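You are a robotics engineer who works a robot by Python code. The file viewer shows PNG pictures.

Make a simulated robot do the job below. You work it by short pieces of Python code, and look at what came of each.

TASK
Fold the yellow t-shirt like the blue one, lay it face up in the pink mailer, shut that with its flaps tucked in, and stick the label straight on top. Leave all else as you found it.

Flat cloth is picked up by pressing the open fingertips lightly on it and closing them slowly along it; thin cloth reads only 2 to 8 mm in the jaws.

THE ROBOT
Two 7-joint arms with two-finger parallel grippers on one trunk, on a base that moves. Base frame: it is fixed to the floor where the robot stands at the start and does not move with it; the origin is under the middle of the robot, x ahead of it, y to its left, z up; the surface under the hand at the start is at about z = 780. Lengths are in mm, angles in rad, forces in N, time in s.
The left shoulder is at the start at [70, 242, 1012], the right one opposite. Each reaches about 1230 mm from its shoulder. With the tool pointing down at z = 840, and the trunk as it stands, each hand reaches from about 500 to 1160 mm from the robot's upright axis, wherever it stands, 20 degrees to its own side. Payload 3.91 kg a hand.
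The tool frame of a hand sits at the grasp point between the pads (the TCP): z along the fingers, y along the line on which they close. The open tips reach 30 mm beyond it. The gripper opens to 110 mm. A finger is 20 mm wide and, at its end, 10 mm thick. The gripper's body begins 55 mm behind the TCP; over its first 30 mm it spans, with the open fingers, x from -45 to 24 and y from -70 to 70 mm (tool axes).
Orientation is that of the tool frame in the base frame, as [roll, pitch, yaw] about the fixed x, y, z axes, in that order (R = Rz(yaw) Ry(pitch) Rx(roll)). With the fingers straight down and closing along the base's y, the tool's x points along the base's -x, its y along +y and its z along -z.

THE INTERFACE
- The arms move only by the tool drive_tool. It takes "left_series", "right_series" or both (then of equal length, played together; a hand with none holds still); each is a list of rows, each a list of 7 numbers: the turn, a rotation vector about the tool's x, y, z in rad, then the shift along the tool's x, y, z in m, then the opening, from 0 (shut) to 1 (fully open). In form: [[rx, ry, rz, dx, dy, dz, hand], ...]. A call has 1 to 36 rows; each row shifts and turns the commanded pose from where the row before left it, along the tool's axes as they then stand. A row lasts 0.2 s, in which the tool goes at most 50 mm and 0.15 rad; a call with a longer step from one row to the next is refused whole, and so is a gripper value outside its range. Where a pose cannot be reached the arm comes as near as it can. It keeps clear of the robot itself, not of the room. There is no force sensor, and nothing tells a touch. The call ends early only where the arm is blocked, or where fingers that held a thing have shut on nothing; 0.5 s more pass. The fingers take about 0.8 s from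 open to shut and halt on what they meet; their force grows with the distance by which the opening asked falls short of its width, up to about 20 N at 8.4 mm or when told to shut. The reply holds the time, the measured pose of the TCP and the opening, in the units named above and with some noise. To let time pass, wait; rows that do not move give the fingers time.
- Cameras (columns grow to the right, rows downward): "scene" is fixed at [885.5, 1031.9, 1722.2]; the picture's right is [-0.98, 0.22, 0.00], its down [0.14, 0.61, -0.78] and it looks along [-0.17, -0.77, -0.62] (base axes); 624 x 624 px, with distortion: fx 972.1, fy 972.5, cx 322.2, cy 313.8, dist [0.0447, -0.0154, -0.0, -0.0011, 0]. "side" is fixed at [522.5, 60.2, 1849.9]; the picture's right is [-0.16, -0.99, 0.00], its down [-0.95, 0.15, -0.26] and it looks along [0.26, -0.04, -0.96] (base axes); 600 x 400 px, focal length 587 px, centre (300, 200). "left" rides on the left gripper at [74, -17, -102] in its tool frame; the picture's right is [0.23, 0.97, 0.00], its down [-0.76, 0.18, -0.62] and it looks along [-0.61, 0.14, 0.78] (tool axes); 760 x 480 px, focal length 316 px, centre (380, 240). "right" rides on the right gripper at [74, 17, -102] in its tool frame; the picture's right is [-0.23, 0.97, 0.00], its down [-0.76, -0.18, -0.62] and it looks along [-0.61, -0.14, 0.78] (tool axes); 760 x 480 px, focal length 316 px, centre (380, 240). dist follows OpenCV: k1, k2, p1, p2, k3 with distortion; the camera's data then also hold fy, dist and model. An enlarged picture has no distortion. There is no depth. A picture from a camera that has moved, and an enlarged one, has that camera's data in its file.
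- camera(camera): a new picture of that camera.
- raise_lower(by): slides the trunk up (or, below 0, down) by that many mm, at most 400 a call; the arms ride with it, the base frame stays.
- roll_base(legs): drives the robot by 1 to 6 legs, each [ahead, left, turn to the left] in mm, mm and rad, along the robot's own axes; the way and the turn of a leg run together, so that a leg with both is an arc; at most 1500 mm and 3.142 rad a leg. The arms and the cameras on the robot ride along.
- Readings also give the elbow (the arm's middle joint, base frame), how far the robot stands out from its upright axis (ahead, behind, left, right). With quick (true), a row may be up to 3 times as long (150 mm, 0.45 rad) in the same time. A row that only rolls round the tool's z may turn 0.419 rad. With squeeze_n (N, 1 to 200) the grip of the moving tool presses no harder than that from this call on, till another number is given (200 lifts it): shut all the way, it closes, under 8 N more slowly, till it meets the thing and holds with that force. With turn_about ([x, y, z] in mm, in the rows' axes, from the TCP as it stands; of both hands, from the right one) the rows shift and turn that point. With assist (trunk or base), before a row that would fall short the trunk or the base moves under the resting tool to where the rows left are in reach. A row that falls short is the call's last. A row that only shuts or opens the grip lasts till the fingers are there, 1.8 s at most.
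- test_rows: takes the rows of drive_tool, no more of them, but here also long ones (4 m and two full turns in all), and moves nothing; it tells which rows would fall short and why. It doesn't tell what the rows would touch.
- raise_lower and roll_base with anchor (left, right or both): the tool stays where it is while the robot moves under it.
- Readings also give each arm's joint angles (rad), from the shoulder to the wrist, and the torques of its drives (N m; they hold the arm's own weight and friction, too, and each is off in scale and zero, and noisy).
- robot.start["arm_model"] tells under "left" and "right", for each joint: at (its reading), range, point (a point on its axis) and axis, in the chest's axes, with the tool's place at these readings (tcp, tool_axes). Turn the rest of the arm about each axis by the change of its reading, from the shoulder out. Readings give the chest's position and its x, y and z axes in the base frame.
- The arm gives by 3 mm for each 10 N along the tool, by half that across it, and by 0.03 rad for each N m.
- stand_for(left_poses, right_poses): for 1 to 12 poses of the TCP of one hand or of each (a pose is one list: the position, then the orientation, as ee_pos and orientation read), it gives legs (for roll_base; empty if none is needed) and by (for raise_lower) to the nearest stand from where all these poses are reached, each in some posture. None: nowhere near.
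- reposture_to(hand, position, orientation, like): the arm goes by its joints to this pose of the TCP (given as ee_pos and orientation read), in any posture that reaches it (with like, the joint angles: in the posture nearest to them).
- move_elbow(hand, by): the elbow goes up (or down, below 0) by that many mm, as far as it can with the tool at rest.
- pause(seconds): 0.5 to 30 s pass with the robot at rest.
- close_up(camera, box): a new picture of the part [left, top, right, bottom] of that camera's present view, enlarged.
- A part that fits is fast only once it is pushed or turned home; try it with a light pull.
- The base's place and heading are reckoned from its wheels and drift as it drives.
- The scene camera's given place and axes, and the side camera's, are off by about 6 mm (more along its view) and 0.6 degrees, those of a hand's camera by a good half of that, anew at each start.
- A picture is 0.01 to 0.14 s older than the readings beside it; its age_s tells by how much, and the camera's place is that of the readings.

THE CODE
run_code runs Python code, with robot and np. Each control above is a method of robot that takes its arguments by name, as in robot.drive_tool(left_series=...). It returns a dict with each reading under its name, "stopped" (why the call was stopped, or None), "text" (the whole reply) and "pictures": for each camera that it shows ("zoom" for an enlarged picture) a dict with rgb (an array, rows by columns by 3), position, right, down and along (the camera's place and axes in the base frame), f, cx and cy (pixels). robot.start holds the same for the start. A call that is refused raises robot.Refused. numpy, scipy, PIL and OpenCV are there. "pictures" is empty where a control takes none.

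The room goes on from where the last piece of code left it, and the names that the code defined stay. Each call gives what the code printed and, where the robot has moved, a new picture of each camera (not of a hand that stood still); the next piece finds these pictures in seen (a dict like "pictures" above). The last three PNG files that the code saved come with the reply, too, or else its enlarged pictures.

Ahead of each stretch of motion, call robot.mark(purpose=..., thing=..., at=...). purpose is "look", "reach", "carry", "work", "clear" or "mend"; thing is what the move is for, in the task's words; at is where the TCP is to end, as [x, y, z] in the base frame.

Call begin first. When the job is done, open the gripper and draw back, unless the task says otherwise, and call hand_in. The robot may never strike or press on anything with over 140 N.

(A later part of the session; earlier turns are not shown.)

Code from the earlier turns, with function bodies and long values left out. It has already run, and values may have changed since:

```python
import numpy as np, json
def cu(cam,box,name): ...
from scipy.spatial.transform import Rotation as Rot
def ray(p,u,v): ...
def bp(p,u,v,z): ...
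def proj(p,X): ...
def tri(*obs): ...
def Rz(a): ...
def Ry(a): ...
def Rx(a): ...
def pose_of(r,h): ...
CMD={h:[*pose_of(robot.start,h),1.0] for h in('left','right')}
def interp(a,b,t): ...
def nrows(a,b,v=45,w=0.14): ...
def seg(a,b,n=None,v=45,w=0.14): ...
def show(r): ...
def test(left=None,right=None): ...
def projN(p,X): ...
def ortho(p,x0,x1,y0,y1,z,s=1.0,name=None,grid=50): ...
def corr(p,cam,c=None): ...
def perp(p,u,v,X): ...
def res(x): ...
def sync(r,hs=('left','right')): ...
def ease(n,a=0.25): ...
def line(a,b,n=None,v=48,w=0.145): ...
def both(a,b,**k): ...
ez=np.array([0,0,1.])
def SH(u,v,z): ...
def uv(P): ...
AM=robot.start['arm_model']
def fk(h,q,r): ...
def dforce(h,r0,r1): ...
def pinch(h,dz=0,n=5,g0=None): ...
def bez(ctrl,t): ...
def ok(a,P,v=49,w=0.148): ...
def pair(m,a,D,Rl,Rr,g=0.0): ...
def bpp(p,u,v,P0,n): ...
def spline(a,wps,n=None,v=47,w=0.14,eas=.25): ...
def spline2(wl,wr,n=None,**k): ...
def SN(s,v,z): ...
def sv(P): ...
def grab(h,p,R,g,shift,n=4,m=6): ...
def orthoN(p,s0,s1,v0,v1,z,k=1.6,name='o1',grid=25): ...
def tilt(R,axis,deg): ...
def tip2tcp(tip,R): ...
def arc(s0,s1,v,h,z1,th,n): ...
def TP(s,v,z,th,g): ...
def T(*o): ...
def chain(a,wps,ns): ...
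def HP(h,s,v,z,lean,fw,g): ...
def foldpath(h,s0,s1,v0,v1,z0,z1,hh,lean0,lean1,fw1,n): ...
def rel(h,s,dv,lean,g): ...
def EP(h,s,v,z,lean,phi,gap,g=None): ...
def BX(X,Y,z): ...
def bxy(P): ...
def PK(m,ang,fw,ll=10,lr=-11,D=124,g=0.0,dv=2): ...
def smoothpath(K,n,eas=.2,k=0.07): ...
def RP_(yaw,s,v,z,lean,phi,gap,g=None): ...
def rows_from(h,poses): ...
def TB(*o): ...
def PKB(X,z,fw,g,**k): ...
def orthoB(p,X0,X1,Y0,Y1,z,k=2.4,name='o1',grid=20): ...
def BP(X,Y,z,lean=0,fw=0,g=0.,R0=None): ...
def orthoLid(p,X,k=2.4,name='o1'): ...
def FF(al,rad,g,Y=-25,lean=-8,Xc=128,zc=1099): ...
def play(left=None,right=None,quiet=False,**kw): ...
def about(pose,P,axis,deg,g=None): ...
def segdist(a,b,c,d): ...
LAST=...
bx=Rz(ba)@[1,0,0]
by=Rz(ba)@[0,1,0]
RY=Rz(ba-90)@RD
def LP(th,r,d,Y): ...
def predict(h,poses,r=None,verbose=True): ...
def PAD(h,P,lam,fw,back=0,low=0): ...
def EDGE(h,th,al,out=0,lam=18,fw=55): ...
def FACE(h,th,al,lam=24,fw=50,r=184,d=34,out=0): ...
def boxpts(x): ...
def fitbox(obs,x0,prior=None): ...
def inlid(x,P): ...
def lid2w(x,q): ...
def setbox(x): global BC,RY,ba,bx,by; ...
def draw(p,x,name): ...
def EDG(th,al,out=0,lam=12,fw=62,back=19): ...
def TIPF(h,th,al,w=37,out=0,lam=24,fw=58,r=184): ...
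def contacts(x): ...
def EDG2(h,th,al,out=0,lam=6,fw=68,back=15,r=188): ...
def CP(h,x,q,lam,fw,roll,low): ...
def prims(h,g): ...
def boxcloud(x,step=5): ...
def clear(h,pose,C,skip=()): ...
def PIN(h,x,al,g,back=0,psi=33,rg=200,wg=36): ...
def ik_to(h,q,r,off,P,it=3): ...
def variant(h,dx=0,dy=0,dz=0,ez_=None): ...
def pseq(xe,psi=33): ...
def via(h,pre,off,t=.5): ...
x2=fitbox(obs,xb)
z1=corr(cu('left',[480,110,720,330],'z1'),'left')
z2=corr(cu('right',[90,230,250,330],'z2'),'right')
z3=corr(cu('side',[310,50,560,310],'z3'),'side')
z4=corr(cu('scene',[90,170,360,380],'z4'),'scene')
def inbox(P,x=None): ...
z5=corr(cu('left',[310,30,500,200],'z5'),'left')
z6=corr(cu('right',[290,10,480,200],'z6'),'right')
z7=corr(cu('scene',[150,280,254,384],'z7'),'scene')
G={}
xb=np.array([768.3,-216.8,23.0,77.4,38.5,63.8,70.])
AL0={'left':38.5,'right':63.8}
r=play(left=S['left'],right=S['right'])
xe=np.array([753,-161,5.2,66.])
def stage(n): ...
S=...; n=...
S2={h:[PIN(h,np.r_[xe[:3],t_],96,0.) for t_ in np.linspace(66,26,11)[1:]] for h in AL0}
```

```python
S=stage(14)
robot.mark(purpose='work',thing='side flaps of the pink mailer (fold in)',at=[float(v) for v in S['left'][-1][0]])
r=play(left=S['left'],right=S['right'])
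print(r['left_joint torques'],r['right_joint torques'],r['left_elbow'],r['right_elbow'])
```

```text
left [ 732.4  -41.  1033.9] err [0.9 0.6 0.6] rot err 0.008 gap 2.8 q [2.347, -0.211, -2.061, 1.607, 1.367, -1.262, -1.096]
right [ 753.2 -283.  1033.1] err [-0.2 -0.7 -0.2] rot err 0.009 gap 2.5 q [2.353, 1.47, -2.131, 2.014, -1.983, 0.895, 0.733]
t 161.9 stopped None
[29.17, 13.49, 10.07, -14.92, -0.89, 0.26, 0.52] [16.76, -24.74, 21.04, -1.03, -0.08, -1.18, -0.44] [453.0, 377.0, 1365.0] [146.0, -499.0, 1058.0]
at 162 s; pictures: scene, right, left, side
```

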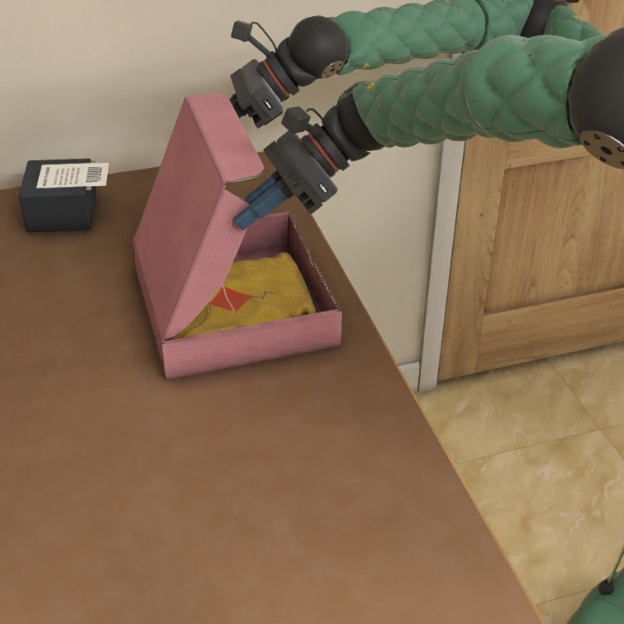

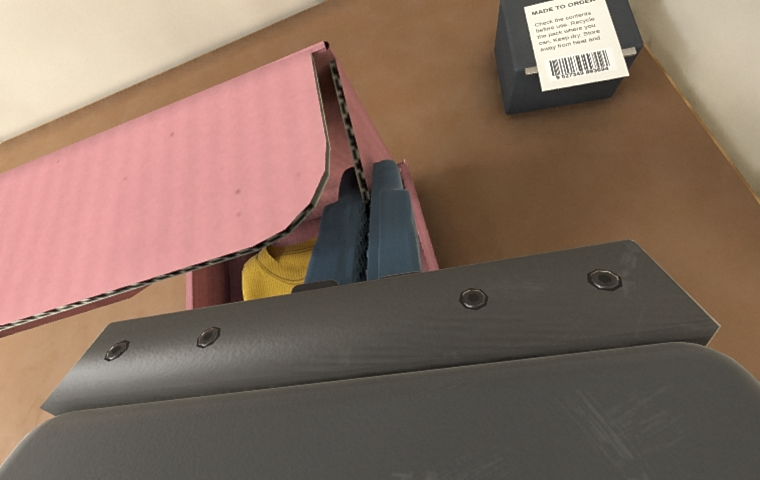

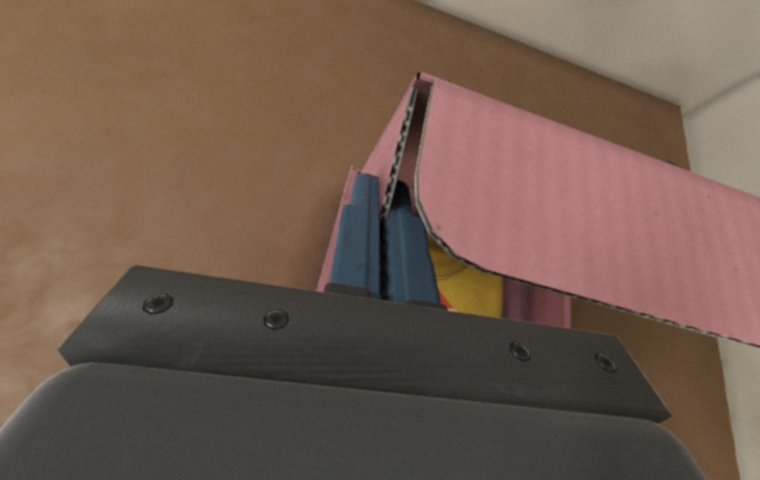

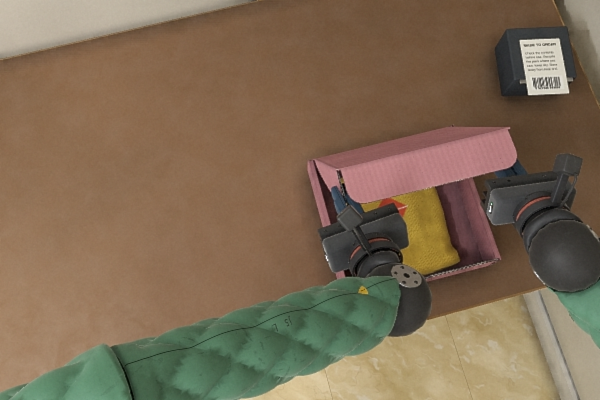

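```python
xc=np.r_[xe,96,96,70]
z1=corr(cu('scene',[120,200,360,400],'z1'),'scene'); z2=corr(cu('side',[290,110,540,290],'z2'),'side'); z3=corr(cu('right',[300,30,490,280],'z3'),'right')
for z,n in((z1,'z1'),(z2,'z2'),(z3,'z3')): draw(z,xc,n)
```

```text
at 162 s; pictures: z1.png, z2.png, z3.png
```

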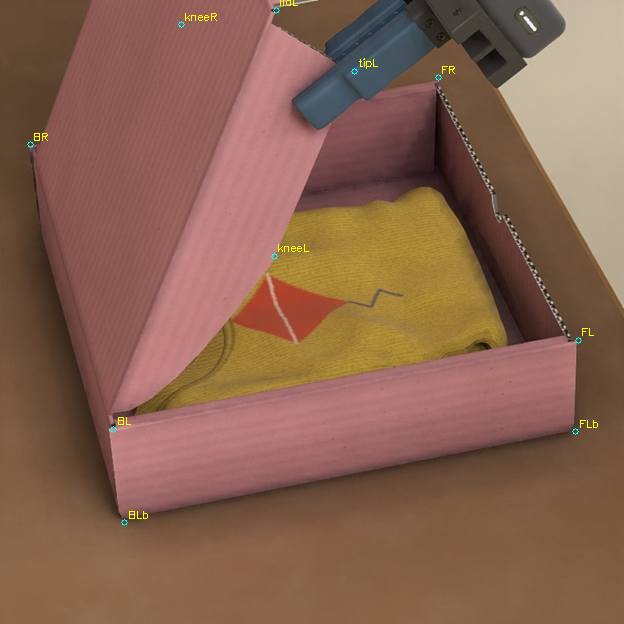

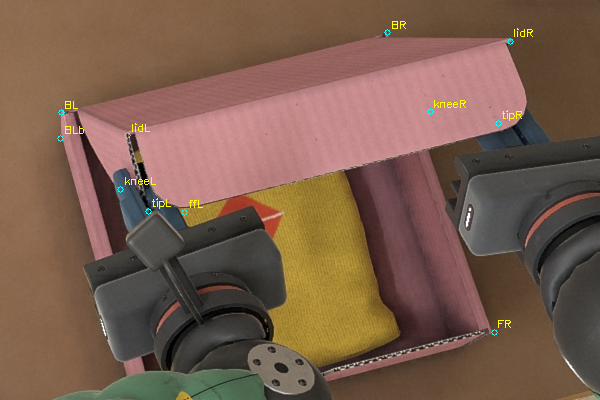

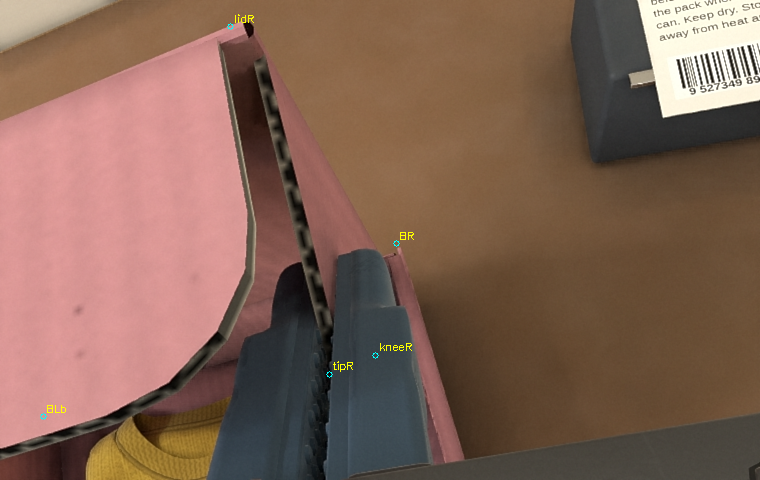

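```python
setbox(xe)
def lower(t0,t1,n,al=96):
    return {h:[(lambda P:(P[0]+ez*0.8,P[1],P[2]))(PIN(h,np.r_[xe[:3],t0+(t1-t0)*t_],al,0.)) for t_ in ease(n)] for h in AL0}
S=lower(66,42,8)
robot.mark(purpose='work',thing='lid of the pink mailer (shut, side flaps in)',at=[float(v) for v in PIN('left',np.r_[xe[:3],25],96,0)[0]])
r=play(left=S['left'],right=S['right'])
print(r['left_joint torques'],r['right_joint torques'],r['left_elbow'],r['right_elbow'],r['chest position'])
print(AM['left']['range'],AM['right']['range'])
```

```text
left [668.7 -46.4 961.7] err [0.  0.9 0.9] rot err 0.002 gap 2.8 q [2.196, -0.291, -2.058, 1.772, 0.892, -1.672, -0.768]
right [ 690.2 -287.7  960.5] err [-0.4  0.3 -0.3] rot err 0.007 gap 2.5 q [2.26, 1.717, -2.231, 2.21, -2.777, 0.545, 1.239]
t 163.8 stopped None
[28.27, 12.19, 11.19, -9.72, -0.73, 0.44, 0.42] [9.52, -22.86, 20.9, 2.85, -0.62, -1.05, -0.16] [491.0, 335.0, 1295.0] [47.0, -503.0, 963.0] [5.4, 271.1, 1011.4]
[[-1.15192, 2.96706], [-0.40143, 2.56563], [-2.56563, 2.56563], [0.03491, 2.51327], [-2.86234, 2.86234], [-2.00713, 2.00713], [-3.00197, 3.00197]] [[-1.15192, 2.96706], [-0.40143, 2.56563], [-2.56563, 2.56563], [0.03491, 2.51327], [-2.86234, 2.86234], [-2.00713, 2.00713], [-3.00197, 3.00197]]
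at 164 s; pictures: scene, right, left, side
```

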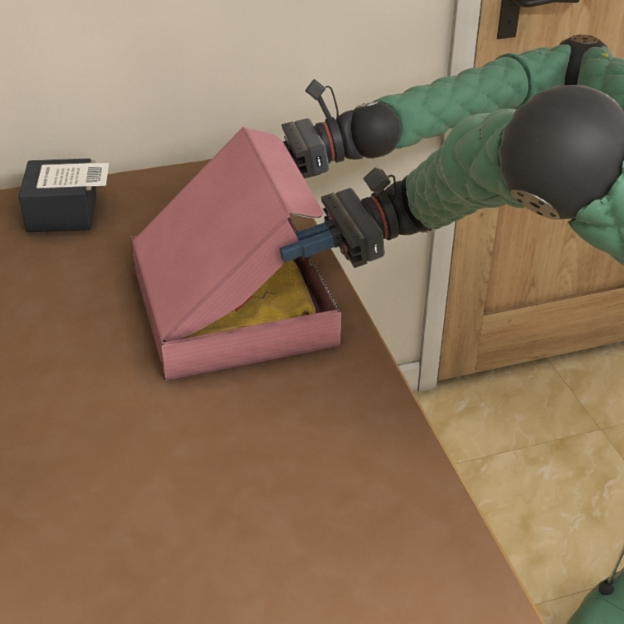

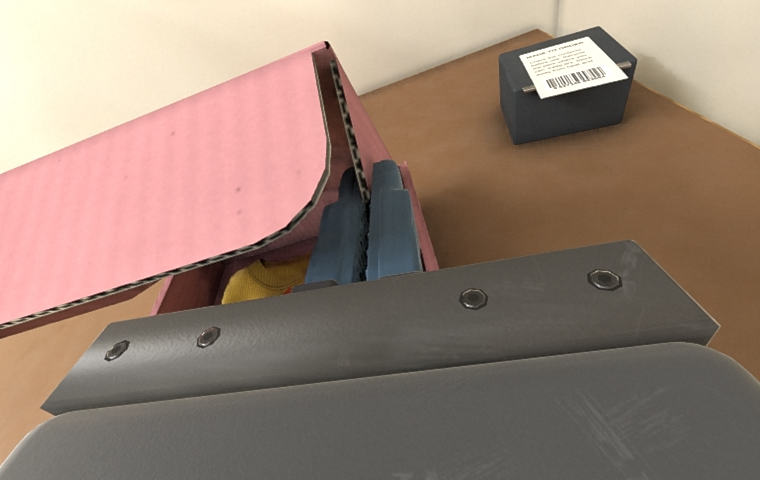

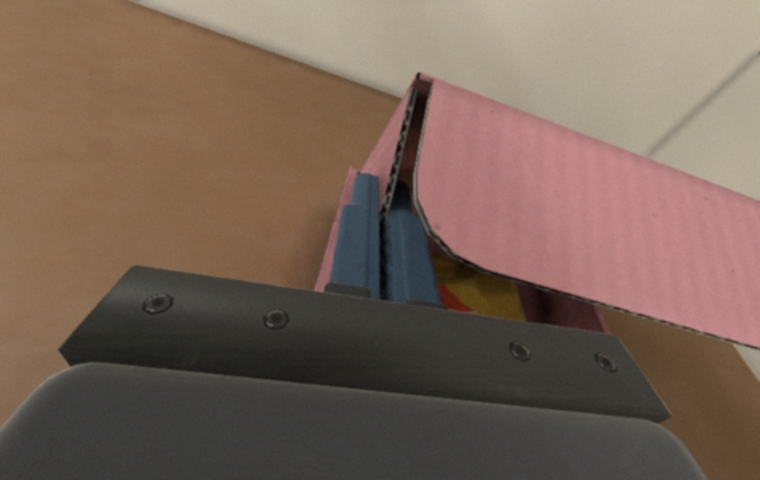

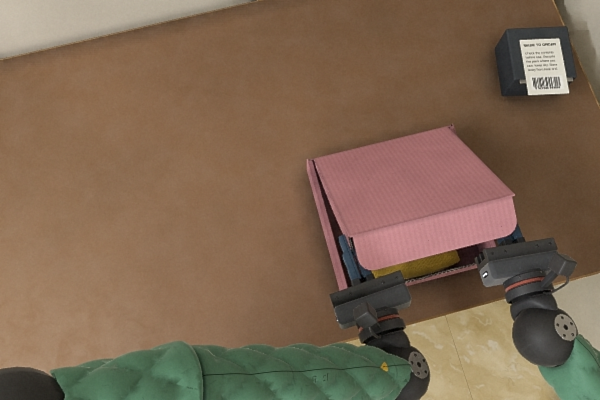

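```python
def family(h,pose,r=None,dz=0,dx=0,dy=0,steps=30,ds=0.06):
    r=r or LAST; q0=np.array(r[h+'_joint angles']); off=np.array(r[h+'_ee_pos'])-fk(h,q0,r)[0]+np.array([dx,dy,dz]); rng=np.array(AM[h]['range'])
    def solve(q,P):
        for it in range(6):
            tcp,Rt,pts,J=fk(h,q,r); e=np.r_[(P[0]-off-tcp)/1000,Rot.from_matrix(P[1]@Rt.T).as_rotvec()]
            q=q+J.T@np.linalg.solve(J@J.T+1e-6*np.eye(6),e)
        return q
    t0,R0,_,_=fk(h,q0,r); q=q0.copy()
    for S_ in seg((t0+off,R0,0),pose,v=15,w=.05): q=solve(q,S_)
    out=[]
    for sg in(-1,1):
        qq=q.copy(); prev=None; L_=[]
        for i in range(steps):
            tcp,Rt,pts,J=fk(h,qq,r); L_.append((qq.copy(),pts[3]+off,pts[5]+off,np.minimum(qq-rng[:,0],rng[:,1]-qq)))
            nv=np.linalg.svd(J)[2][-1]
            if prev is None: nv=nv*sg*np.sign(nv[1])
            elif nv@prev<0: nv=-nv
            prev=nv; qq=solve(qq+ds*nv,pose)
        out=L_[::-1] if sg<0 else out+L_[1:]
    return out
def showfam(F,k=4):
    for q,e,w,m in F[::k]: print(np.round(q,2).tolist(),np.round(e).tolist(),'margin',round(m.min(),2),int(m.argmin())+1)
for th_ in (30,26):
    for h in ('right','left'):
        print(h,th_); showfam(family(h,PIN(h,np.r_[xe[:3],th_],96,0.),steps=25,ds=.07))
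```

```text
right 30
[1.29, 1.7, -1.53, 2.22, -3.71, 0.56, 2.14] [44.0, -513.0, 1012.0] margin -0.84 5
[1.49, 1.71, -1.71, 2.22, -3.68, 0.54, 2.1] [40.0, -512.0, 998.0] margin -0.81 5
[1.69, 1.71, -1.9, 2.22, -3.65, 0.53, 2.04] [37.0, -512.0, 983.0] margin -0.78 5
[1.89, 1.73, -2.08, 2.22, -3.61, 0.51, 1.98] [34.0, -511.0, 967.0] margin -0.74 5
[2.09, 1.75, -2.25, 2.22, -3.55, 0.49, 1.9] [31.0, -509.0, 947.0] margin -0.69 5
[2.28, 1.78, -2.4, 2.22, -3.48, 0.47, 1.8] [28.0, -505.0, 922.0] margin -0.62 5
[2.45, 1.83, -2.53, 2.22, -3.38, 0.45, 1.65] [25.0, -499.0, 890.0] margin -0.52 5
[2.59, 1.89, -2.62, 2.22, -3.25, 0.44, 1.48] [24.0, -489.0, 853.0] margin -0.39 5
[2.69, 1.96, -2.67, 2.22, -3.11, 0.44, 1.28] [24.0, -477.0, 815.0] margin -0.25 5
[2.78, 2.03, -2.7, 2.22, -2.96, 0.45, 1.07] [28.0, -460.0, 776.0] margin -0.14 3
[2.86, 2.12, -2.72, 2.22, -2.81, 0.47, 0.87] [34.0, -440.0, 735.0] margin -0.15 3
[2.93, 2.21, -2.72, 2.22, -2.67, 0.51, 0.66] [45.0, -413.0, 692.0] margin -0.16 3
[3.0, 2.31, -2.71, 2.22, -2.55, 0.58, 0.45] [62.0, -378.0, 647.0] margin -0.15 3
left 30
[3.07, -1.04, -2.4, 1.78, 1.5, -0.92, -0.23] [119.0, 32.0, 1254.0] margin -0.64 2
[2.9, -0.93, -2.42, 1.78, 1.39, -1.07, -0.25] [175.0, 62.0, 1292.0] margin -0.53 2
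[2.74, -0.82, -2.4, 1.78, 1.29, -1.23, -0.29] [238.0, 99.0, 1318.0] margin -0.42 2
[2.59, -0.7, -2.36, 1.78, 1.18, -1.39, -0.35] [305.0, 141.0, 1328.0] margin -0.3 2
[2.44, -0.59, -2.31, 1.78, 1.06, -1.55, -0.42] [372.0, 186.0, 1322.0] margin -0.19 2
[2.31, -0.49, -2.24, 1.78, 0.93, -1.69, -0.51] [433.0, 230.0, 1300.0] margin -0.09 2
[2.17, -0.4, -2.17, 1.78, 0.79, -1.81, -0.62] [487.0, 272.0, 1265.0] margin -0.0 2
[2.04, -0.33, -2.08, 1.78, 0.64, -1.91, -0.74] [530.0, 308.0, 1218.0] margin 0.08 2
[1.91, -0.26, -2.0, 1.78, 0.48, -1.99, -0.88] [563.0, 339.0, 1165.0] margin 0.02 6
[1.79, -0.21, -1.91, 1.78, 0.31, -2.05, -1.03] [586.0, 364.0, 1107.0] margin -0.04 6
[1.66, -0.18, -1.82, 1.78, 0.14, -2.08, -1.18] [599.0, 383.0, 1047.0] margin -0.07 6
[1.54, -0.15, -1.73, 1.78, -0.04, -2.08, -1.33] [603.0, 397.0, 985.0] margin -0.08 6
[1.41, -0.14, -1.64, 1.78, -0.21, -2.07, -1.48] [598.0, 405.0, 923.0] margin -0.06 6
right 26
[1.44, 1.7, -1.73, 2.21, -3.9, 0.61, 2.28] [45.0, -513.0, 999.0] margin -1.03 5
[1.64, 1.7, -1.91, 2.21, -3.88, 0.59, 2.24] [41.0, -512.0, 985.0] margin -1.01 5
[1.85, 1.72, -2.1, 2.21, -3.85, 0.57, 2.2] [37.0, -511.0, 969.0] margin -0.99 5
[2.05, 1.74, -2.27, 2.21, -3.82, 0.54, 2.14] [32.0, -509.0, 950.0] margin -0.96 5
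[2.25, 1.78, -2.44, 2.21, -3.76, 0.51, 2.05] [27.0, -505.0, 924.0] margin -0.9 5
[2.42, 1.83, -2.57, 2.21, -3.68, 0.47, 1.92] [21.0, -498.0, 889.0] margin -0.82 5
[2.56, 1.9, -2.65, 2.21, -3.56, 0.43, 1.74] [17.0, -488.0, 850.0] margin -0.7 5
[2.66, 1.97, -2.7, 2.21, -3.41, 0.4, 1.54] [16.0, -474.0, 811.0] margin -0.55 5
[2.73, 2.04, -2.72, 2.21, -3.26, 0.39, 1.34] [17.0, -459.0, 775.0] margin -0.39 5
[2.8, 2.11, -2.73, 2.21, -3.09, 0.38, 1.13] [20.0, -442.0, 741.0] margin -0.23 5
[2.85, 2.18, -2.73, 2.21, -2.93, 0.39, 0.92] [25.0, -422.0, 708.0] margin -0.17 3
[2.9, 2.25, -2.73, 2.21, -2.77, 0.42, 0.71] [33.0, -399.0, 674.0] margin -0.16 3
[2.96, 2.33, -2.72, 2.21, -2.63, 0.46, 0.5] [45.0, -370.0, 639.0] margin -0.15 3
left 26
[3.06, -1.08, -2.4, 1.77, 1.49, -0.99, -0.18] [120.0, 21.0, 1232.0] margin -0.68 2
[2.88, -0.98, -2.43, 1.77, 1.38, -1.14, -0.2] [174.0, 48.0, 1269.0] margin -0.58 2
[2.72, -0.87, -2.42, 1.77, 1.28, -1.3, -0.24] [237.0, 83.0, 1296.0] margin -0.46 2
[2.57, -0.75, -2.39, 1.77, 1.16, -1.45, -0.3] [303.0, 124.0, 1309.0] margin -0.35 2
[2.42, -0.64, -2.34, 1.77, 1.04, -1.6, -0.38] [369.0, 167.0, 1305.0] margin -0.24 2
[2.29, -0.54, -2.28, 1.77, 0.91, -1.74, -0.47] [430.0, 211.0, 1285.0] margin -0.13 2
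[2.16, -0.44, -2.21, 1.77, 0.76, -1.86, -0.58] [483.0, 254.0, 1252.0] margin -0.04 2
[2.03, -0.36, -2.13, 1.77, 0.61, -1.96, -0.71] [527.0, 291.0, 1209.0] margin 0.04 2
[1.91, -0.29, -2.05, 1.77, 0.44, -2.03, -0.84] [560.0, 324.0, 1159.0] margin -0.02 6
[1.78, -0.24, -1.97, 1.77, 0.27, -2.08, -0.99] [583.0, 352.0, 1104.0] margin -0.07 6
[1.66, -0.2, -1.88, 1.77, 0.09, -2.1, -1.14] [597.0, 373.0, 1046.0] margin -0.09 6
[1.54, -0.16, -1.79, 1.77, -0.08, -2.1, -1.3] [602.0, 390.0, 986.0] margin -0.1 6
[1.42, -0.14, -1.7, 1.77, -0.26, -2.08, -1.45] [598.0, 401.0, 925.0] margin -0.07 6
at 164 s; pictures: none, as the robot has not moved
```

```python
def best(h,pose,**k):
    F=family(h,pose,steps=22,ds=.1,**k); i=int(np.argmax([f[3].min() for f in F])); return F[i]
for dx,dy,dz in [(0,0,-100),(0,0,-160),(0,0,-220),(-100,0,-100),(-100,-80,-100),(-150,0,0),(0,-80,-120)]:
    o=[]
    for h in('right','left'):
        q,e,w,m=best(h,PIN(h,np.r_[xe[:3],25],96,0.),dx=dx,dy=dy,dz=dz); o.append((h,round(m.min(),2),int(m.argmin())+1,np.round(q,2).tolist(),np.round(e).tolist()))
    print((dx,dy,dz)); [print('   ',x) for x in o]
```

```text
(0, 0, -100)
    ('right', np.float64(-0.07), 3, [2.84, 2.01, -2.64, 2.24, -2.89, 0.48, 1.06], [45.0, -467.0, 689.0])
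    ('left', np.float64(0.08), 2, [2.18, -0.32, -2.06, 1.8, 0.68, -1.9, -0.76], [496.0, 311.0, 1184.0])
(0, 0, -160)
    ('right', np.float64(0.03), 5, [2.78, 1.89, -2.53, 2.25, -2.84, 0.51, 1.14], [54.0, -491.0, 691.0])
    ('left', np.float64(0.13), 2, [2.25, -0.27, -2.0, 1.8, 0.71, -1.87, -0.83], [482.0, 332.0, 1157.0])
(0, 0, -220)
    ('right', np.float64(0.14), 5, [2.74, 1.8, -2.41, 2.23, -2.72, 0.55, 1.13], [65.0, -503.0, 680.0])
    ('left', np.float64(0.17), 2, [2.31, -0.23, -1.94, 1.79, 0.73, -1.84, -0.9], [466.0, 352.0, 1127.0])
(-100, 0, -100)
    ('right', np.float64(-0.67), 5, [0.9, 1.54, -0.95, 2.06, -3.54, 0.51, 1.99], [27.0, -511.0, 888.0])
    ('left', np.float64(0.21), 6, [1.27, -0.13, -1.36, 1.64, -0.5, -1.8, -1.77], [484.0, 410.0, 757.0])
(-100, -80, -100)
    ('right', np.float64(-0.54), 5, [0.85, 1.44, -0.87, 2.15, -3.4, 0.65, 1.77], [69.0, -583.0, 852.0])
    ('left', np.float64(0.23), 2, [2.16, -0.17, -2.17, 1.8, 0.57, -1.76, -0.76], [423.0, 309.0, 1186.0])
(-150, 0, 0)
    ('right', np.float64(-0.9), 3, [2.38, 0.47, -3.47, 1.93, -3.75, 1.37, 3.35], [282.0, -227.0, 1325.0])
    ('left', np.float64(0.29), 2, [1.21, -0.11, -1.45, 1.51, -0.52, -1.7, -1.61], [425.0, 420.0, 825.0])
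(0, -80, -120)
    ('right', np.float64(-0.26), 3, [2.97, 1.88, -2.83, 2.35, -3.1, 0.65, 1.34], [85.0, -569.0, 724.0])
    ('left', np.float64(0.16), 2, [2.33, -0.24, -2.14, 1.97, 0.76, -1.84, -0.63], [463.0, 271.0, 1230.0])
at 164 s; pictures: none, as the robot has not moved
```

```python
def PINp(h,th,piv,g=0.,back=0,al=96,out=0,up=0):
    x=np.r_[xe[:3],th]; p,R,_=PIN(h,x,al,g); c=p+R[:,2]*16
    sg=1 if h=='left' else -1
    ax=R[:,1]*np.sign(R[:,1]@by)
    P=about((p,R,g),c,ax,piv)
    return (P[0]-back*P[1][:,2]+ez*(.8+up)+sg*out*by,P[1],g)
for th_,piv in [(36,0),(34,4),(32,6),(32,9),(30,8),(30,11),(28,11)]:
    P=PINp('right',th_,piv); C=boxcloud(np.r_[xe[:3],th_,96,96,70])
    F=family('right',P,steps=30,ds=.06); good=[f for f in F if f[3].min()>0.03]
    sk={k:v for k,v in C.items() if k not in('flapR',)}
    print(th_,piv,'tool z',np.round(P[1][:,2],2),clear('right',(P[0],P[1],.03),sk),'best',round(max(f[3].min() for f in F),2),[ (np.round(f[0],2).tolist(),np.round(f[1]).tolist()) for f in good[:1]])
    t=np.radians(th_); print('   depth',[round(r_*np.sin(t)-w*np.cos(t)+3,1) for r_,w in((5,10),(17,21),(50,35),(110,55))])
z1=corr(cu('scene',[140,270,250,380],'z1'),'scene'); z2=corr(cu('side',[420,110,530,200],'z2'),'side'); z3=corr(cu('right',[350,130,445,200],'z3'),'right')
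```

```text
36 0 tool z [ 1.   0.  -0.1] [(11.7, 'F-', 'front'), (13.3, 'F+', 'front')] best -0.03 []
   depth [np.float64(-2.2), np.float64(-4.0), np.float64(4.1), np.float64(23.2)]
34 4 tool z [ 1.   0.  -0.1] [(7.9, 'F-', 'front'), (9.5, 'F+', 'front')] best 0.02 []
   depth [np.float64(-2.5), np.float64(-4.9), np.float64(1.9), np.float64(18.9)]
32 6 tool z [ 1.   0.  -0.1] [(6.0, 'F-', 'front'), (7.6, 'F+', 'front')] best 0.01 []
   depth [np.float64(-2.8), np.float64(-5.8), np.float64(-0.2), np.float64(14.6)]
32 9 tool z [ 1.   0.1 -0.1] [(3.2, 'F-', 'front'), (4.6, 'F+', 'front')] best 0.1 [([2.37, 1.79, -2.38, 2.23, -2.82, 0.5, 1.2], [32.0, -504.0, 915.0])]
   depth [np.float64(-2.8), np.float64(-5.8), np.float64(-0.2), np.float64(14.6)]
30 8 tool z [ 1.   0.1 -0.1] [(4.1, 'F-', 'front'), (5.6, 'F+', 'front')] best 0.01 []
   depth [np.float64(-3.2), np.float64(-6.7), np.float64(-2.3), np.float64(10.4)]
30 11 tool z [ 1.   0.1 -0.1] [(1.2, 'F-', 'front'), (2.6, 'F+', 'front')] best 0.09 [([2.37, 1.8, -2.39, 2.23, -2.83, 0.49, 1.21], [28.0, -503.0, 911.0])]
   depth [np.float64(-3.2), np.float64(-6.7), np.float64(-2.3), np.float64(10.4)]
28 11 tool z [ 1.   0.1 -0.1] [(1.1, 'F-', 'front'), (2.6, 'F+', 'front')] best 0.02 []
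   depth [np.float64(-3.5), np.float64(-7.6), np.float64(-4.4), np.float64(6.1)]
at 164 s; pictures: z1.png, z2.png, z3.png
```

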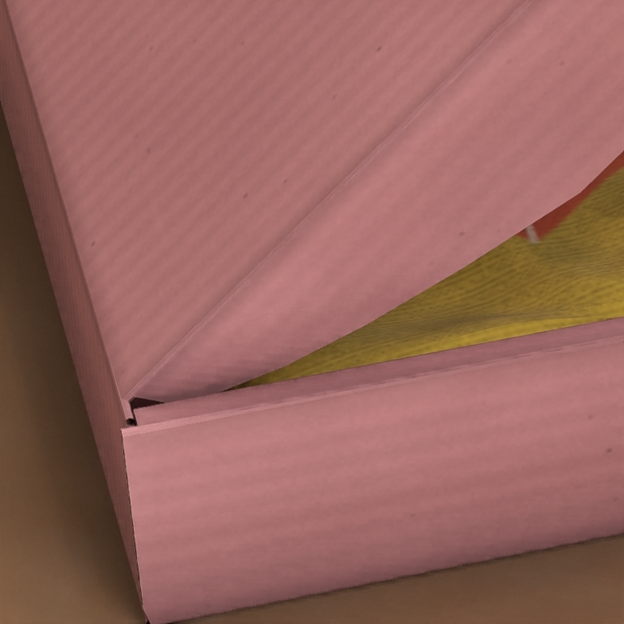

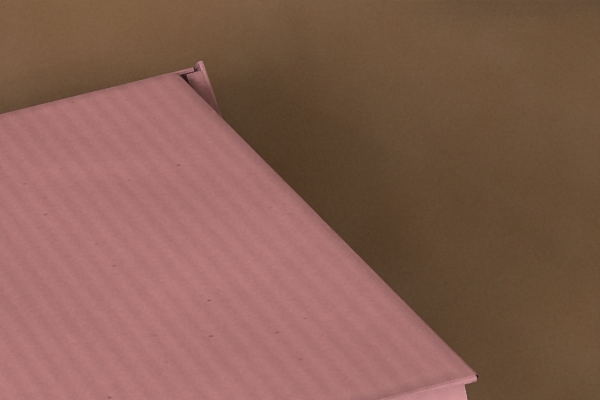

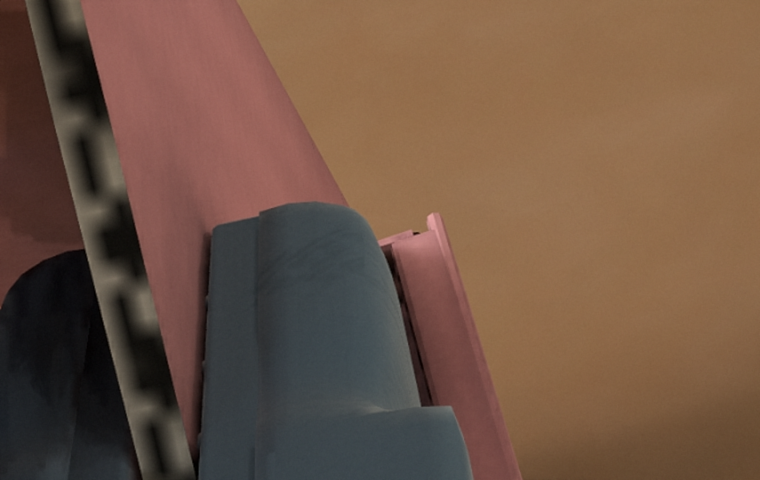

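```python
n=6; E=ease(n)
S={'left':[PINp('left',42-12*t_,4*t_) for t_ in E],'right':[PINp('right',42-12*t_,11.5*min(1,t_*1.15)) for t_ in E]}
for h in S: predict(h,S[h])
t_=test(left=S['left'],right=S['right'])
if 'every row' in t_['text']:
    r=play(left=S['left'],right=S['right'])
    print(r['left_joint torques'],r['right_joint torques'],r['left_elbow'],r['right_elbow'],r['chest position'])
```

```text
left min margins [0.78, 0.03, 0.43, 0.73, 1.98, 0.24, 2.24] min|q6| 1.68 elbow z min 1268 y min 284 end q [2.17, -0.38, -2.14, 1.79, 0.81, -1.77, -0.65] elbow [ 492.1  284.4 1267.6] wrist [461.8 -75.7 921.2]
right min margins [0.71, 0.79, 0.27, 0.29, 0.0, 1.47, 1.74] min|q6| 0.49 elbow z min 930 y min -510 end q [2.25, 1.77, -2.29, 2.23, -2.86, 0.49, 1.27] elbow [  28.9 -506.2  929.5] wrist [ 484.4 -299.7  947.8]
every row is in reach
left [649.9 -48.1 918.8] err [0.  0.9 1.4] rot err 0.006 gap 2.8 q [2.096, -0.337, -2.096, 1.785, 0.73, -1.836, -0.71]
right [ 671.5 -289.7  919.2] err [-0.5  0.3 -0.3] rot err 0.007 gap 2.5 q [2.313, 1.785, -2.342, 2.227, -2.868, 0.494, 1.264]
t 165.5 stopped None
[27.36, 9.69, 9.96, -7.38, -0.54, 0.58, 0.51] [7.71, -23.09, 19.98, 3.33, -0.53, -0.97, -0.31] [510.0, 313.0, 1247.0] [22.0, -498.0, 932.0] [5.1, 271.4, 1011.1]
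at 165 s; pictures: scene, right, left, side
```

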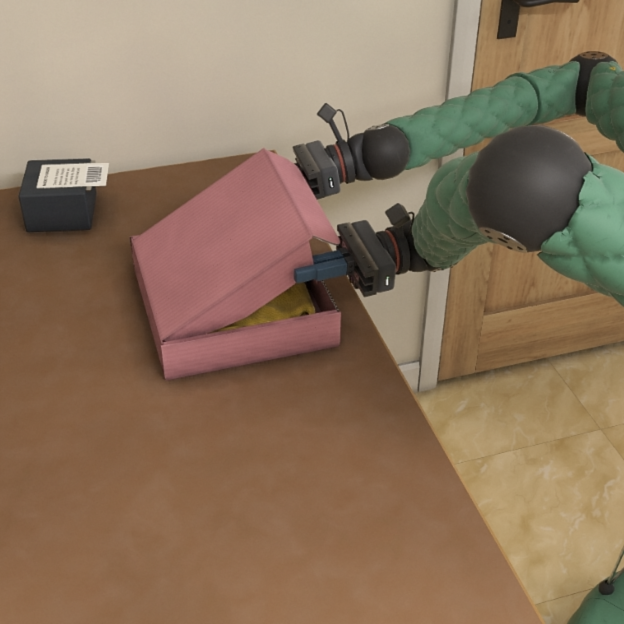

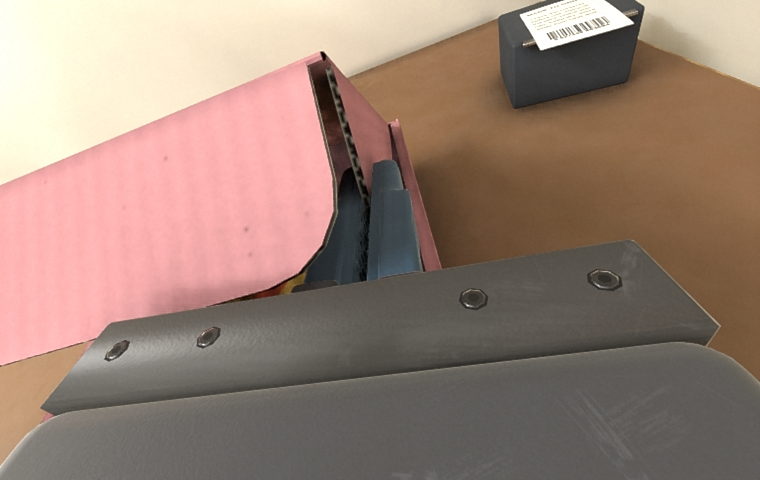

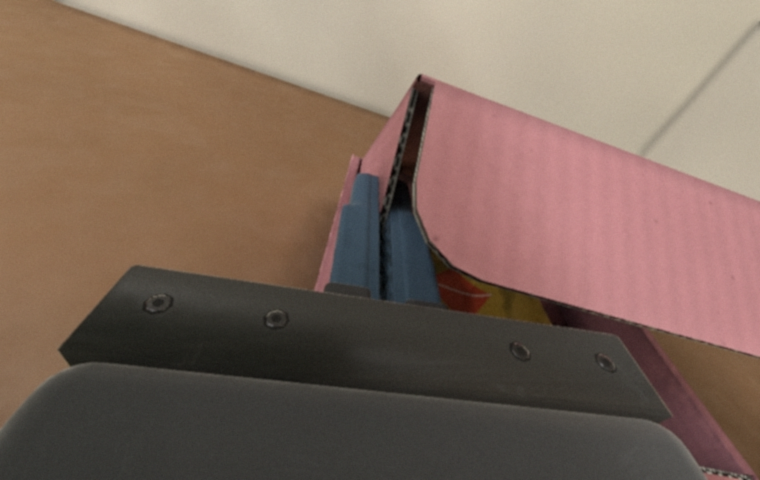

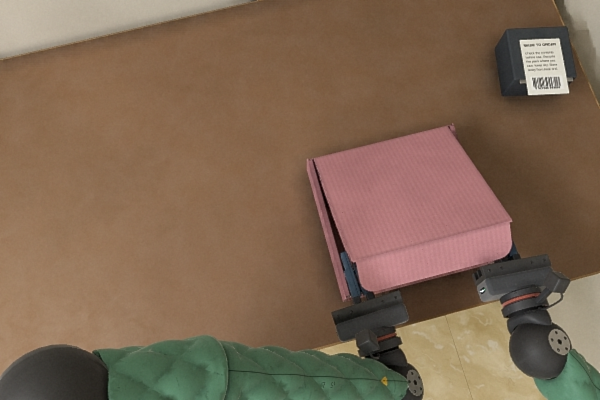

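```python
xc=np.r_[xe[:3],30,96,96,66]
z1=corr(cu('scene',[125,160,360,395],'z1'),'scene'); z2=corr(cu('side',[290,110,560,310],'z2'),'side'); z3=corr(cu('right',[280,40,500,300],'z3'),'right')
for z,n in((z1,'z1'),(z2,'z2'),(z3,'z3')): draw(z,xc,n)
```

```text
at 165 s; pictures: z1.png, z2.png, z3.png
```

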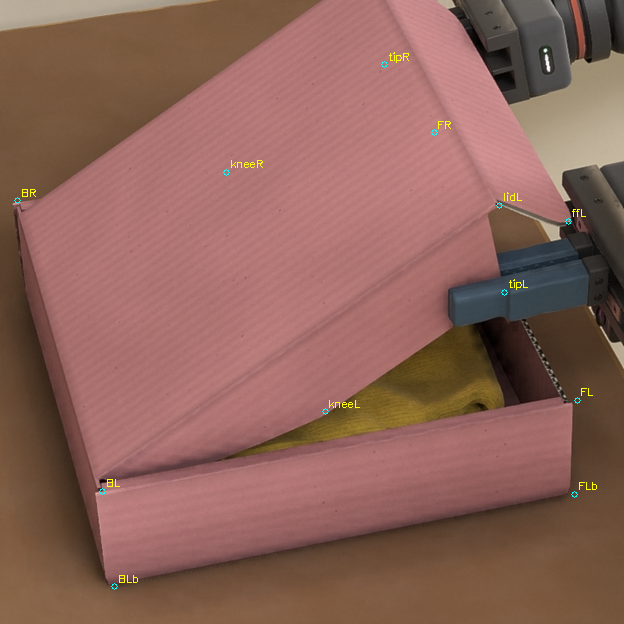

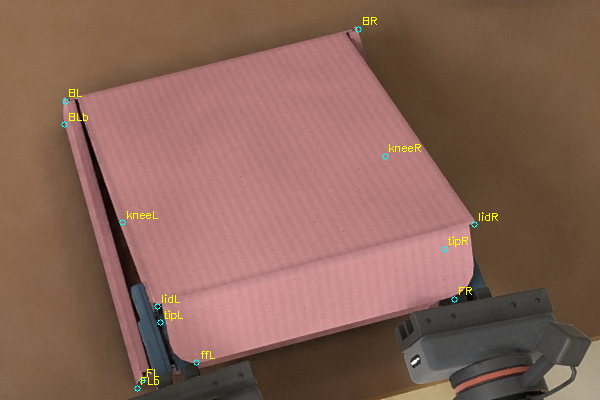

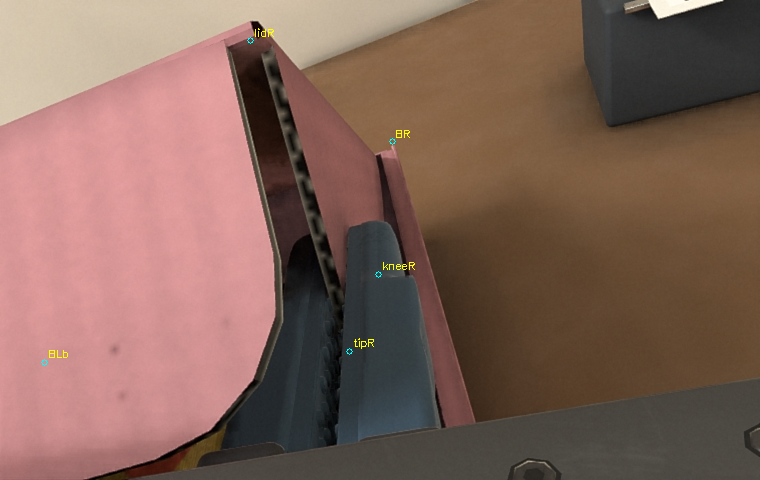

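```python
def VB(th,ru,gmm=58,phi=33,lift=0,back=0,Y=15):
    R=tilt(RY,-by,phi-th); f=np.radians(phi)
    M=LP(th,ru+gmm/2*np.cos(f),-1.5-lift+gmm/2*np.sin(f),Y)
    return (tip2tcp(M-back*R[:,2],R),R,gmm/110)
xc=np.r_[xe[:3],30.3,88,96,66]; C=boxcloud(xc)
P0=PINp('left',30,4,g=.3); P1=PINp('left',30,4,g=.3,back=42)
pre=VB(30.3,224,back=32)
def mix(a,b,t,pos): m=interp(a,b,t); return (np.array(pos,float),m[1],m[2])
P2=mix(P1,pre,.08,P1[0]+by*45+ez*8-bx*5)
P3=mix(P1,pre,.5,BX(-135,140,1015))
sA=[P0]+line(P0,P1,n=2)
sB=spline(P1,[P2,P3,pre])
print(len(sB),np.round(P1[0]),np.round(pre[0]))
for p in sA+sB: print(np.round(bxy(p[0])),clear('left',p,C))
predict('left',sA+sB)
test(left=sA+sB+[VB(30.3,222)])
```

```text
17 [608. -55. 918.] [ 656. -155. 1023.]
[-93. 121. 917.] [(8.9, 'F-', 'flapL'), (8.9, 'f-', 'flapL')]
[-114.  120.  918.] [(8.9, 'f-', 'flapL'), (10.9, 'F+', 'front')]
[-134.  119.  918.] [(10.9, 'F+', 'front'), (14.5, 'f+', 'front')]
[-136.  129.  920.] [(8.6, 'F+', 'front'), (12.6, 'f+', 'front')]
[-138.  148.  925.] [(2.5, 'F+', 'front'), (8.1, 'f+', 'front')]
[-138.  155.  933.] [(1.9, 'F+', 'front'), (10.0, 'f+', 'front')]
[-138.  158.  947.] [(2.7, 'F+', 'front'), (9.1, 'f+', 'front')]
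[-138.  154.  962.] [(6.3, 'f+', 'front'), (7.8, 'F+', 'front')]
[-137.  150.  977.] [(6.7, 'f+', 'front'), (10.9, 'f+', 'lid')]
[-136.  146.  992.] [(10.1, 'f+', 'lid'), (11.2, 'f+', 'front')]
[-135.  140. 1006.] [(17.2, 'f+', 'lid'), (19.3, 'f+', 'front')]
[-131.  129. 1014.] [(21.4, 'f+', 'lid'), (23.5, 'f+', 'front')]
[-126.  113. 1017.] [(20.7, 'f+', 'lid'), (22.8, 'f+', 'front')]
[-121.   95. 1018.] [(19.7, 'f+', 'lid'), (21.8, 'f+', 'front')]
[-115.   77. 1019.] [(20.1, 'f+', 'lid'), (21.9, 'f+', 'front')]
[-110.   59. 1020.] [(21.6, 'f+', 'lid'), (23.3, 'f+', 'front')]
[-104.   42. 1021.] [(23.9, 'f+', 'lid'), (25.4, 'f+', 'front')]
[-100.   29. 1022.] [(25.3, 'f+', 'lid'), (27.4, 'f+', 'front')]
[ -97.   19. 1023.] [(26.3, 'f+', 'lid'), (29.2, 'f+', 'front')]
[ -96.   15. 1023.] [(26.9, 'f+', 'lid'), (29.9, 'f+', 'front')]
left min margins [0.87, 0.04, 0.47, 0.64, 1.36, -0.03, 2.29] min|q6| 1.83 elbow z min 1071 y min 292 end q [1.67, -0.3, -1.26, 1.18, 1.51, -1.86, 0.0] elbow [ 575.5  319.1 1070.5] wrist [ 647.1 -155.5 1212.7]
every row is in reach
at 165 s; pictures: scene, side
```

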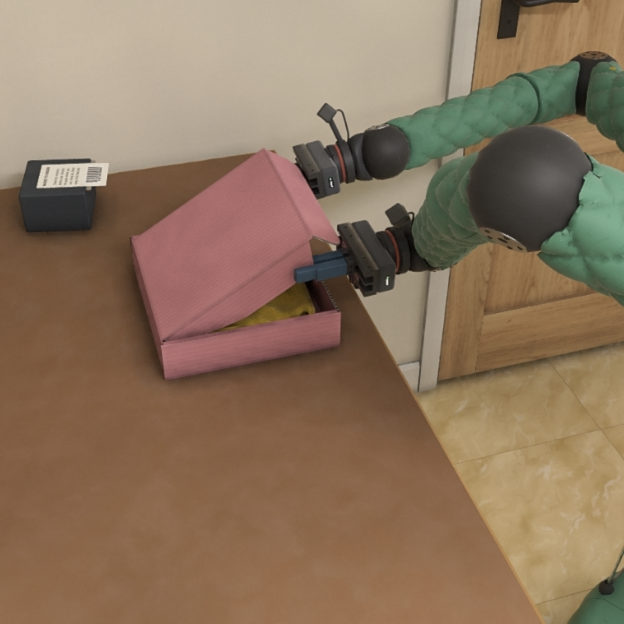

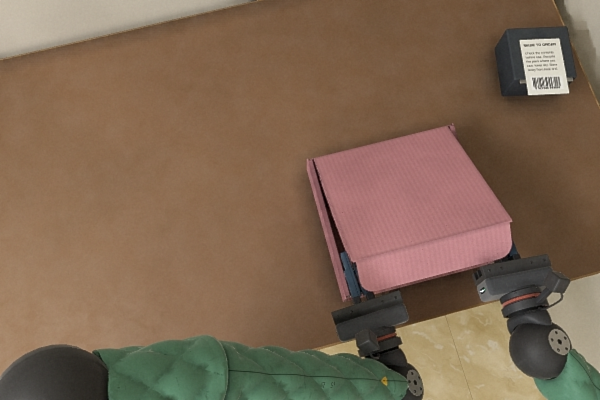

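```python
robot.mark(purpose='clear',thing='left side flap of the pink mailer',at=[float(v) for v in P1[0]])
r=play(left=[P0])
z1=corr(cu('scene',[150,215,350,385],'z1'),'scene'); z2=corr(cu('side',[290,140,400,310],'z2'),'side')
```

```text
left [650.2 -48.2 917.1] err [ 0.3  0.8 -0.3] rot err 0.005 gap 32.8 q [2.094, -0.335, -2.094, 1.787, 0.733, -1.833, -0.714]
right [ 671.7 -289.4  920.2] err [-0.3  0.6  0.7] rot err 0.008 gap 2.5 q [2.304, 1.784, -2.33, 2.229, -2.848, 0.497, 1.246]
t 166.0 stopped None
at 166 s; pictures: scene, left, side, z1.png, z2.png
```

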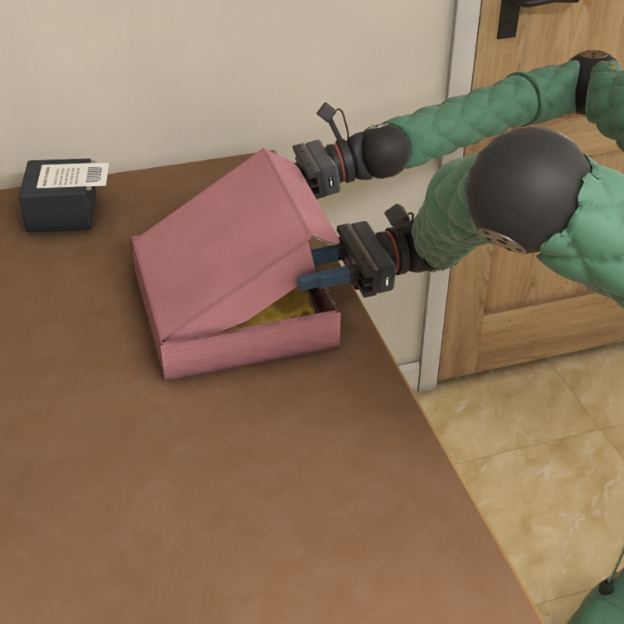

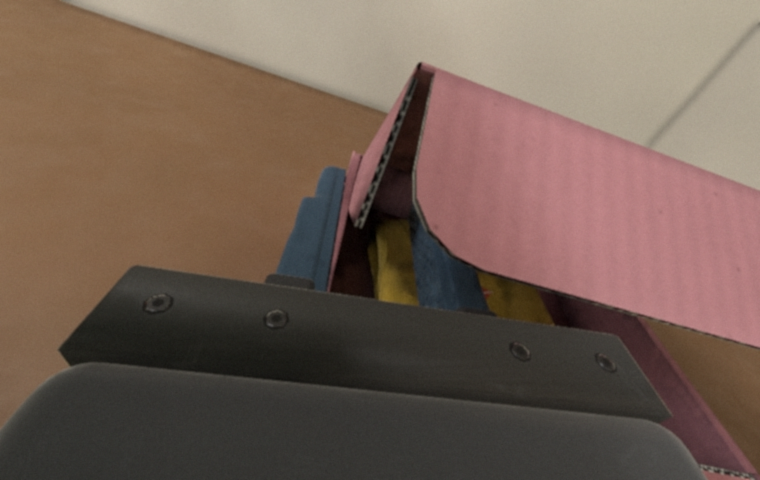

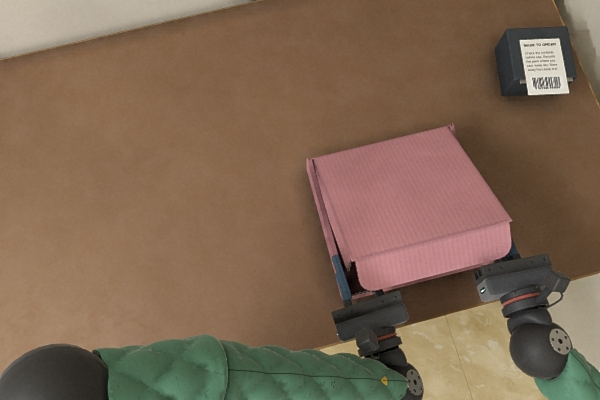

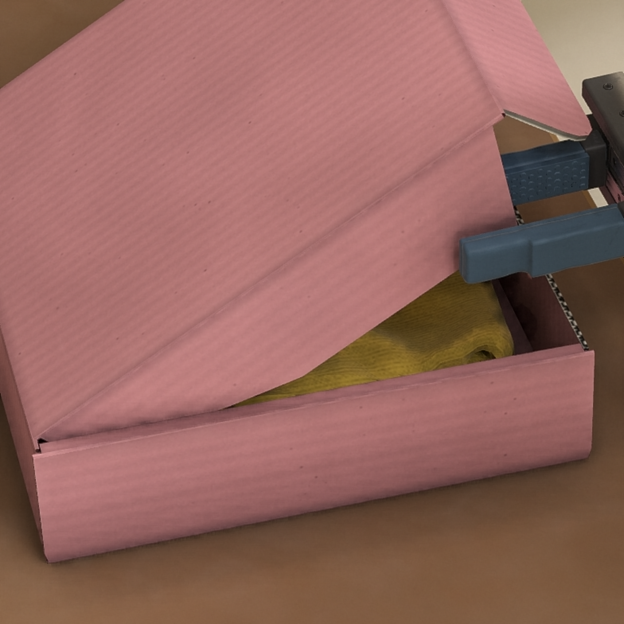

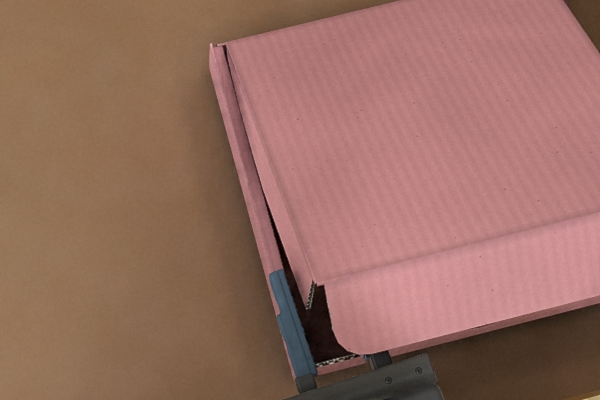

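```python
xc=np.r_[xe[:3],30.8,88,96,66]; C=boxcloud(xc)
pre=VB(30.8,225,back=28)
P1=PINp('left',30,4,g=.3,back=46)
P2=mix(P1,pre,.08,P1[0]+by*62+ez*6-bx*6); P2=(P2[0],P2[1],.3)
P3=mix(P1,pre,.52,BX(-135,150,1018)); P3=(P3[0],tilt(P3[1],-bx,14),P3[2])
sA=seg(P0,P1,n=2); sB=spline(P1,[P2,P3,pre])
print(len(sB),[clear('left',p,C)[0][0] for p in sA+sB])
predict('left',sA+sB)
t_=test(left=sA+sB)
if 'every row' in t_['text'] and min(clear('left',p,C)[0][0] for p in sA+sB)>6:
    robot.mark(purpose='reach',thing='front flap of the pink mailer',at=[float(v) for v in VB(30.8,222)[0]])
    r=play(left=sA+sB); print(r['left_elbow'])
```

```text
17 [9.1, 13.2, 11.3, 9.0, 18.2, 20.3, 17.3, 19.4, 18.4, 16.0, 21.3, 24.6, 23.3, 20.9, 20.3, 21.6, 22.7, 23.2, 23.6]
left min margins [0.87, 0.04, 0.5, 0.59, 1.36, 0.04, 2.3] min|q6| 1.87 elbow z min 1066 y min 291 end q [1.66, -0.31, -1.25, 1.18, 1.5, -1.87, 0.0] elbow [ 576.8  318.3 1066.2] wrist [ 649.6 -155.3 1211.2]
every row is in reach
left [ 656.6 -153.6 1021.6] err [-0.2  1.1  0.3] rot err 0.002 gap 56.8 q [1.862, -0.265, -1.497, 1.189, 1.792, -1.662, -0.01]
right [ 671.9 -289.   919.3] err [-0.1  1.  -0.2] rot err 0.007 gap 2.5 q [2.304, 1.784, -2.33, 2.231, -2.848, 0.497, 1.244]
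t 170.3 stopped None
[558.0, 344.0, 1161.0]
at 170 s; pictures: scene, left, side
```

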